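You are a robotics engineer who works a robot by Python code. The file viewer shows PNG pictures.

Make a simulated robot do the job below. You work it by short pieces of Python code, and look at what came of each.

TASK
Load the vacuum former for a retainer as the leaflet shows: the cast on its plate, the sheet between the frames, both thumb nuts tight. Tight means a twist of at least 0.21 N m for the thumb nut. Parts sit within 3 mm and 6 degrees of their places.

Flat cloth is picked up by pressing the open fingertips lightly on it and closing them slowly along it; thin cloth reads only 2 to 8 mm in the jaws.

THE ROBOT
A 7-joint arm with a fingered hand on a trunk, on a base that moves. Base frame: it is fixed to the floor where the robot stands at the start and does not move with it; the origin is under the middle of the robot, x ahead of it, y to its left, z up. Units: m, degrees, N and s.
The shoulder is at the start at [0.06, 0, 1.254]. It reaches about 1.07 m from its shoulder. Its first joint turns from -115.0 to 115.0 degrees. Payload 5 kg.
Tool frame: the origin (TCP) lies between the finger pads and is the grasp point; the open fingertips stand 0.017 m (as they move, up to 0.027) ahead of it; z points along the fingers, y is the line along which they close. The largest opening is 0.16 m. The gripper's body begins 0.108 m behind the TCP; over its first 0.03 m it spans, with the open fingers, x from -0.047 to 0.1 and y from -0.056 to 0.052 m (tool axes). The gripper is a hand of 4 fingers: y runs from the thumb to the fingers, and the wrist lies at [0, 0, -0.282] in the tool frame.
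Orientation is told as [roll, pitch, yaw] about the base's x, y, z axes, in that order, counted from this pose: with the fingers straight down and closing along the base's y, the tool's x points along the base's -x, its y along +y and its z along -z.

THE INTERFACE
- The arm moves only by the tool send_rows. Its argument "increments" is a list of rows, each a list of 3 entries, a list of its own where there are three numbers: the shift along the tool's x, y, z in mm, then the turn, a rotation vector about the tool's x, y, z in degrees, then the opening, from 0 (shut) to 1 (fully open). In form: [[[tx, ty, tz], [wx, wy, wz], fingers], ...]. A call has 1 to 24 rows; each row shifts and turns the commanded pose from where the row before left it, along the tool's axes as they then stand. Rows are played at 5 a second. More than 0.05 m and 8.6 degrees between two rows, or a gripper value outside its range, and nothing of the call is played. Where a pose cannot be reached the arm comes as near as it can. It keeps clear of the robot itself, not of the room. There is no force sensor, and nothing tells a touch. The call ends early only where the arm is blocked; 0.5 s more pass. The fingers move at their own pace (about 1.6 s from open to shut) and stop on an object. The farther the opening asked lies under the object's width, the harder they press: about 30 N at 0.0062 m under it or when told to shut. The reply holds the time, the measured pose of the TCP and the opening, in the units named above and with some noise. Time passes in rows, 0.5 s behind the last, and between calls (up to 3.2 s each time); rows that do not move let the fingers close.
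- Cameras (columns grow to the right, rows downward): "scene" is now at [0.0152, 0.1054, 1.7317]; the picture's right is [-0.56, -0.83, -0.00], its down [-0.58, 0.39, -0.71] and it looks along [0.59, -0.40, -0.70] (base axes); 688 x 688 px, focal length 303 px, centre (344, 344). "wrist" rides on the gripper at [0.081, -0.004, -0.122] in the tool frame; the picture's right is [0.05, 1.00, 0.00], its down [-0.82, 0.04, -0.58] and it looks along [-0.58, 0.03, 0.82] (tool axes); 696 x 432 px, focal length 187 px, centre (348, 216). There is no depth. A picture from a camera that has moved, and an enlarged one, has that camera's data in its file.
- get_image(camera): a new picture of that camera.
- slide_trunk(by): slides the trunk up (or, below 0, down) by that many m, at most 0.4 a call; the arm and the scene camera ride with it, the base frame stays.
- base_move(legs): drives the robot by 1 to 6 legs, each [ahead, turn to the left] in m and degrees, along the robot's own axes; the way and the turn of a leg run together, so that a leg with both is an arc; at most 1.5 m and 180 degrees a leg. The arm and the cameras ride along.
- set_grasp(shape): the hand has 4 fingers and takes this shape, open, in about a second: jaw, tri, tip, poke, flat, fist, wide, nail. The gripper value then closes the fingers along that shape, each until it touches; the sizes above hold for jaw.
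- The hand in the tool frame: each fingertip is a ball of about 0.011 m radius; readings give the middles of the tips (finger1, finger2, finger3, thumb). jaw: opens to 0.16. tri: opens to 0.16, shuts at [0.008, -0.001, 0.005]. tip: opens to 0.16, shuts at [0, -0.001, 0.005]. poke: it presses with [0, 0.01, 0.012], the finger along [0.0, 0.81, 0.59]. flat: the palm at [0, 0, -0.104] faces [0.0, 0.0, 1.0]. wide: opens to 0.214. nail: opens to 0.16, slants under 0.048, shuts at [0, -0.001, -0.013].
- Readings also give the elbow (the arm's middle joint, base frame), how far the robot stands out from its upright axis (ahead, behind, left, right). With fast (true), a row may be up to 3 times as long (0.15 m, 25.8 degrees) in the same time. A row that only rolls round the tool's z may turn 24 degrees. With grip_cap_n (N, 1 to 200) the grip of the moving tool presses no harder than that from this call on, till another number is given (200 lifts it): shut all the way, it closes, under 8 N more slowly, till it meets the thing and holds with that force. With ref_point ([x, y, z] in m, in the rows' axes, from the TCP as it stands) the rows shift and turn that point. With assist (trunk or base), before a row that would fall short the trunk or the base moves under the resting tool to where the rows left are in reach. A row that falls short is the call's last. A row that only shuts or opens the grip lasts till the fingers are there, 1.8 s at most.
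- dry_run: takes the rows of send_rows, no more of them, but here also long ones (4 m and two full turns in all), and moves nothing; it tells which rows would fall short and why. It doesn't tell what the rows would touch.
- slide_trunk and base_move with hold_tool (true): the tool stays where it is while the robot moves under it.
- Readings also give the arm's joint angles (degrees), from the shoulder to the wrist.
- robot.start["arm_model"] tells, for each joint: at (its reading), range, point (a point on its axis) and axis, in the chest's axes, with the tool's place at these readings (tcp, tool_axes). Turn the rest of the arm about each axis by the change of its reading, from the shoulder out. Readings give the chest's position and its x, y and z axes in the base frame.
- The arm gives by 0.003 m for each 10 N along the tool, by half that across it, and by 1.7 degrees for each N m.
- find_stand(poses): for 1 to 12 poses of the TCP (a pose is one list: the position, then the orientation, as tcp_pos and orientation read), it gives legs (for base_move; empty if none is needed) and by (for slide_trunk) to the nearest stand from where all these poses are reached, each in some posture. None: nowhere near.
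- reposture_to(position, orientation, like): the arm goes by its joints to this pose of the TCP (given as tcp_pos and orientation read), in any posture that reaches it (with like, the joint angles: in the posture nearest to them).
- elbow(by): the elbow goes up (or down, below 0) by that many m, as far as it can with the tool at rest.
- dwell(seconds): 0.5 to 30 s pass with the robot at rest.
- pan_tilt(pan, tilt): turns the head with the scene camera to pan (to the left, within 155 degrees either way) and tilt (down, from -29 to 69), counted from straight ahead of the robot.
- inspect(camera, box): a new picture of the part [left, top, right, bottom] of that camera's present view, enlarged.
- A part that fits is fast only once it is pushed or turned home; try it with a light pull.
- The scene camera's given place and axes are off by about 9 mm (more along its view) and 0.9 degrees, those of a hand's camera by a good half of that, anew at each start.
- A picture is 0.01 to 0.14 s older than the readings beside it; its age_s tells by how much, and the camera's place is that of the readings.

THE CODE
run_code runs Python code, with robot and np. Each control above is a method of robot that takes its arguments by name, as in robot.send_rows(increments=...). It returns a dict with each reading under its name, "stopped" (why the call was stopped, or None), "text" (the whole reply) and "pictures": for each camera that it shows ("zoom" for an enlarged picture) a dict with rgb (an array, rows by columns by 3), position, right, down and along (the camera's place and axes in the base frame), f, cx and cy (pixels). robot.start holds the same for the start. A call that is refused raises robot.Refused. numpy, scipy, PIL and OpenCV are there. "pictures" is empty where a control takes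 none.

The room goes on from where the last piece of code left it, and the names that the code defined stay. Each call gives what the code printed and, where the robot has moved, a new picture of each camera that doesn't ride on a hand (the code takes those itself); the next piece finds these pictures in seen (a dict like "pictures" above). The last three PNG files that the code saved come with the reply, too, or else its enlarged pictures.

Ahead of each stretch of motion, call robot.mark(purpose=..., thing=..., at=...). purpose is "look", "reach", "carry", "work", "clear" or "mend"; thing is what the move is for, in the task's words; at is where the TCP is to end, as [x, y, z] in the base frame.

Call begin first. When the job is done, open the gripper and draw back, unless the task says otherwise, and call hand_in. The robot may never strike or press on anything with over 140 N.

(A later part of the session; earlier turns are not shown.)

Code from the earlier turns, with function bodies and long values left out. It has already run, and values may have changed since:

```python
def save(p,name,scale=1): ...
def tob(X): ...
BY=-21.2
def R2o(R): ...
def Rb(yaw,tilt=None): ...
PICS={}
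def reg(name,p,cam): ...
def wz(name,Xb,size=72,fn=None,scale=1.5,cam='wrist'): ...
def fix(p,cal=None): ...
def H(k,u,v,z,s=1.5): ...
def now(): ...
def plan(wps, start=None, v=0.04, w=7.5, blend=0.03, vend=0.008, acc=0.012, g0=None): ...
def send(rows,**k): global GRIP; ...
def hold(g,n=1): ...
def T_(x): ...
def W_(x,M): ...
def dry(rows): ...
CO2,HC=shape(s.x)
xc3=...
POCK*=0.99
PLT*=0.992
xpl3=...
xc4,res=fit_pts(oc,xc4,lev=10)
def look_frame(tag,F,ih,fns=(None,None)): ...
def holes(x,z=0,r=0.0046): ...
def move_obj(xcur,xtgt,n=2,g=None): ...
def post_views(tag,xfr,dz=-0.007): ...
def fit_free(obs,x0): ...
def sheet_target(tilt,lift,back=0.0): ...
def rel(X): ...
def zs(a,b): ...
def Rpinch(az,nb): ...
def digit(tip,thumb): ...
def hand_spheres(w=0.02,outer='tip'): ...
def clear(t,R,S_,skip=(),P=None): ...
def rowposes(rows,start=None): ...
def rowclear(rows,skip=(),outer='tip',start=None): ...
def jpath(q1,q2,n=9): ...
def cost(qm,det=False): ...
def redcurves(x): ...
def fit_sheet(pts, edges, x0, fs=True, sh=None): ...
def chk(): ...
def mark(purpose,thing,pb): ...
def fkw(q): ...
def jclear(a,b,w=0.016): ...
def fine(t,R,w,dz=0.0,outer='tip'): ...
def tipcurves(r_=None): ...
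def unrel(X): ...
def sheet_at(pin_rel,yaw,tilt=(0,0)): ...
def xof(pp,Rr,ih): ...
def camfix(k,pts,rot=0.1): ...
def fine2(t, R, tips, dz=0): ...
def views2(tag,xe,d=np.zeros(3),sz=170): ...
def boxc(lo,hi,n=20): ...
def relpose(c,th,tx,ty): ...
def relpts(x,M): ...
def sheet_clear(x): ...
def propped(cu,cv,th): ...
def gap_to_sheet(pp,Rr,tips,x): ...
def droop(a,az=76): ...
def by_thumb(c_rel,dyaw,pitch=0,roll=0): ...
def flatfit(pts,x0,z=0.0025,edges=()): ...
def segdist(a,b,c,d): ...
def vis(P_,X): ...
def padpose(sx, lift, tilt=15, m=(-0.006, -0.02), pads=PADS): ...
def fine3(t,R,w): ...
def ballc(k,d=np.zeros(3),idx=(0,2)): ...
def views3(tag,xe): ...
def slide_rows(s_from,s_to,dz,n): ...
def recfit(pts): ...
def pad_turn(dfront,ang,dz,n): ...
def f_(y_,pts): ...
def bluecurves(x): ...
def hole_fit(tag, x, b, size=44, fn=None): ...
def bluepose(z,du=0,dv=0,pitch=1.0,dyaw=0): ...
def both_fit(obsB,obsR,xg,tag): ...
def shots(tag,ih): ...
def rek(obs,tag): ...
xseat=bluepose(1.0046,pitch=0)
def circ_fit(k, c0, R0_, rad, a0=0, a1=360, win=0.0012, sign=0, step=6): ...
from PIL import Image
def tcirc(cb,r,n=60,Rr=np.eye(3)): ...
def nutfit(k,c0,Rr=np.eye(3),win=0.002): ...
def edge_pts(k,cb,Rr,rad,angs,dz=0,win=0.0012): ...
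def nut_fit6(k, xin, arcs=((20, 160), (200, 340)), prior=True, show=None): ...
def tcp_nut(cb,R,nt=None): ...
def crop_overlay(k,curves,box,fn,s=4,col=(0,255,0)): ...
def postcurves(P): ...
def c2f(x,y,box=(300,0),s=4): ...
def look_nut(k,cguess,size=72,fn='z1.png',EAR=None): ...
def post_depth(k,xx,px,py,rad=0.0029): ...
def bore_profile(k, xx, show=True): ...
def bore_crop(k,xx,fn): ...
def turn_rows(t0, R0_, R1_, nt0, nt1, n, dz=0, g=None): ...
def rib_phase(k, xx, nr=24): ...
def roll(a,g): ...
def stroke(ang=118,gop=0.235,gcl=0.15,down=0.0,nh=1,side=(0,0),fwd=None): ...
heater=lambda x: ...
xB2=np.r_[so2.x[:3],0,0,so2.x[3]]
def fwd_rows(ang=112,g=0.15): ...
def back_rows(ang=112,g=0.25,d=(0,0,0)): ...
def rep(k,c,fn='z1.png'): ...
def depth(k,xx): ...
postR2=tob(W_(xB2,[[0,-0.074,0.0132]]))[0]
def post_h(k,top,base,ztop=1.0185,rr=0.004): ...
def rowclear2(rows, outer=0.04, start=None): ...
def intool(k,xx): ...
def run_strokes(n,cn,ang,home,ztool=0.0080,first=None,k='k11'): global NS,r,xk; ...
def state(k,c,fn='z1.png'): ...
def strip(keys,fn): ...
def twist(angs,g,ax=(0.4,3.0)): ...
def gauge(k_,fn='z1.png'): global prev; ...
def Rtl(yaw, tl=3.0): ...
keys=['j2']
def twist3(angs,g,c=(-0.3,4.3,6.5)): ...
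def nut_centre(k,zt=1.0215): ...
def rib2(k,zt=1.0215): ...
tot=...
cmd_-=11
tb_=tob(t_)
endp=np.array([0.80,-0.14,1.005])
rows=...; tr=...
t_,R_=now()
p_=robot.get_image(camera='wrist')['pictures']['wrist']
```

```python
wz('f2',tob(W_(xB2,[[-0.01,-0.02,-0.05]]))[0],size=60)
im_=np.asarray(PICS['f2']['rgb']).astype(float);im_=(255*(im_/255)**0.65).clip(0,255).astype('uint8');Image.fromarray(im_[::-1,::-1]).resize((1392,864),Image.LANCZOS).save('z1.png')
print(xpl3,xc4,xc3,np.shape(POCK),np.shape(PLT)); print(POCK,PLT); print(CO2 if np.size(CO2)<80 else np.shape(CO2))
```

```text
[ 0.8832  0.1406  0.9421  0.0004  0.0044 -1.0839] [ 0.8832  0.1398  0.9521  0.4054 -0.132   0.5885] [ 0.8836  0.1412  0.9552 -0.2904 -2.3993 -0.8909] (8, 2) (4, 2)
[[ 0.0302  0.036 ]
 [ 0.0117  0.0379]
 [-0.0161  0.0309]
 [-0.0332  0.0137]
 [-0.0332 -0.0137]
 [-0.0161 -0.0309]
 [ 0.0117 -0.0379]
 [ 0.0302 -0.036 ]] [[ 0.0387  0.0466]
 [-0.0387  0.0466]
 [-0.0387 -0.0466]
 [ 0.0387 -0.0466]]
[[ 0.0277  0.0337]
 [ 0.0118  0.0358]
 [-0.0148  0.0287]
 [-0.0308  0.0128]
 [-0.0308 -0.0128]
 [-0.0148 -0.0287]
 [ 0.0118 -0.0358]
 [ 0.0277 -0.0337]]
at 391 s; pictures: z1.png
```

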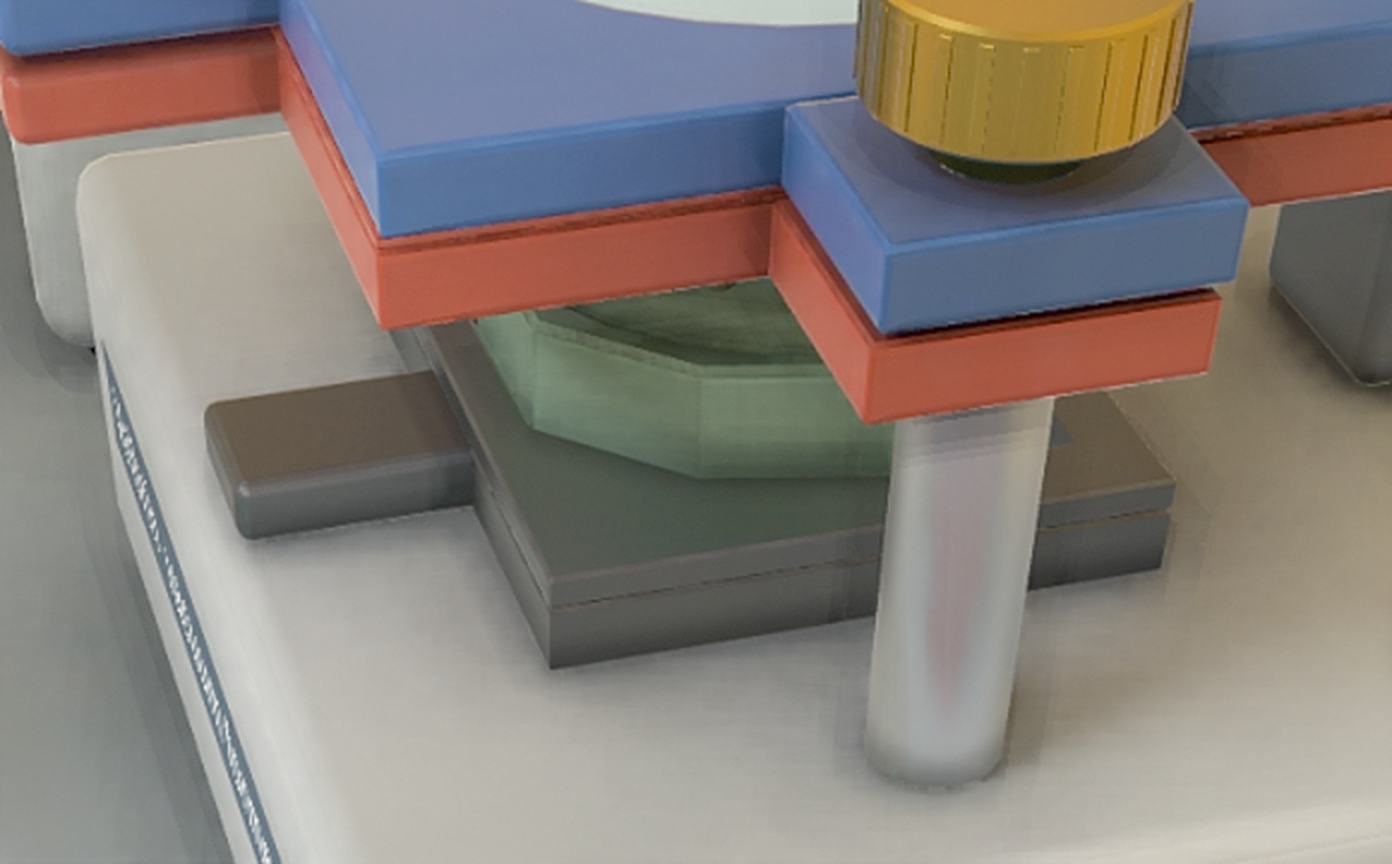

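```python
fl_=lambda x,y:((1392-x)*.75,(864-y)*.75)
xF=np.r_[xB2[:2],0.9409,0,0,xB2[5]]
# camera shift from the post's foot, the nut's hub and the red ear's corners
pts_=[(tob(W_(xF,[[-.018,-.0885,0.0479]]))[0],*fl_(865,423)),(tob(W_(xF,[[.018,-.0885,0.0479]]))[0],*fl_(1212,372)),(tob(W_(xF,[[-.059,-.059,0.0479]]))[0],*fl_(386,330))]
cam_=tob(fix(PICS['f2'])['position']);dv=cam_[:2]-postR2[:2];dv/=np.linalg.norm(dv);pts_.append((np.r_[postR2[:2]+0.008*dv,0.9409],*fl_(936,787)))
camfix('f2',pts_)
RF,tF=T_(xF);relF=lambda X:((X-tF)@RF*1e3).round(1)
print('plate bottom corners',relF(H('f2',*fl_(551,668),0.9415)),relF(H('f2',*fl_(1161,567),0.9415)),'nominal (-38.7,-46.6),(38.7,-46.6)')
zc_=0.9409+0.0105
print('pocket rim corners',relF(H('f2',*fl_(534,429),zc_)),relF(H('f2',*fl_(697,477),zc_)),'nominal (-33.2,-13.7),(-16.1,-30.9)')
for zt_ in (0.020,0.021,0.022): print('cast top corners',zt_,relF(H('f2',*fl_(535,337),0.9409+zt_)),relF(H('f2',*fl_(700,379),0.9409+zt_)),'nominal (-30.8,-12.8),(-14.8,-28.7)')
print('plate top corner height', [ (z_,relF(H('f2',*fl_(551,580),0.9409+z_)).tolist()) for z_ in (0.009,0.010,0.011)])
print('former moved',np.linalg.norm(xB2[:2]-xseat[:2]),xB2[5]-xseat[5])
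```

```text
f2 camera shift [-1.8  0.4 -1.1] [-1.7  0.1 -0.6 -0.6 -0.2  0.6  2.9 -0.  -0.5  0.3 -0.4]
plate bottom corners [-39.3 -48.5   0.6] [ 38.6 -47.3   0.6] nominal (-38.7,-46.6),(38.7,-46.6)
pocket rim corners [-32.2 -14.1  10.5] [-16.1 -29.8  10.5] nominal (-33.2,-13.7),(-16.1,-30.9)
cast top corners 0.02 [-31.2 -10.9  20. ] [-14.8 -25.5  20. ] nominal (-30.8,-12.8),(-14.8,-28.7)
cast top corners 0.021 [-31.7 -12.8  21. ] [-15.4 -27.3  21. ] nominal (-30.8,-12.8),(-14.8,-28.7)
cast top corners 0.022 [-32.2 -14.8  22. ] [-16.  -29.1  22. ] nominal (-30.8,-12.8),(-14.8,-28.7)
plate top corner height [(0.009, [-38.1, -44.1, 9.0]), (0.01, [-38.5, -45.7, 10.0]), (0.011, [-38.9, -47.3, 11.0])]
former moved 0.03522143339738515 9.246307982312558
at 391 s; pictures: none, as the robot has not moved
```

Request:
hand_in()

```text
Handed in.
```

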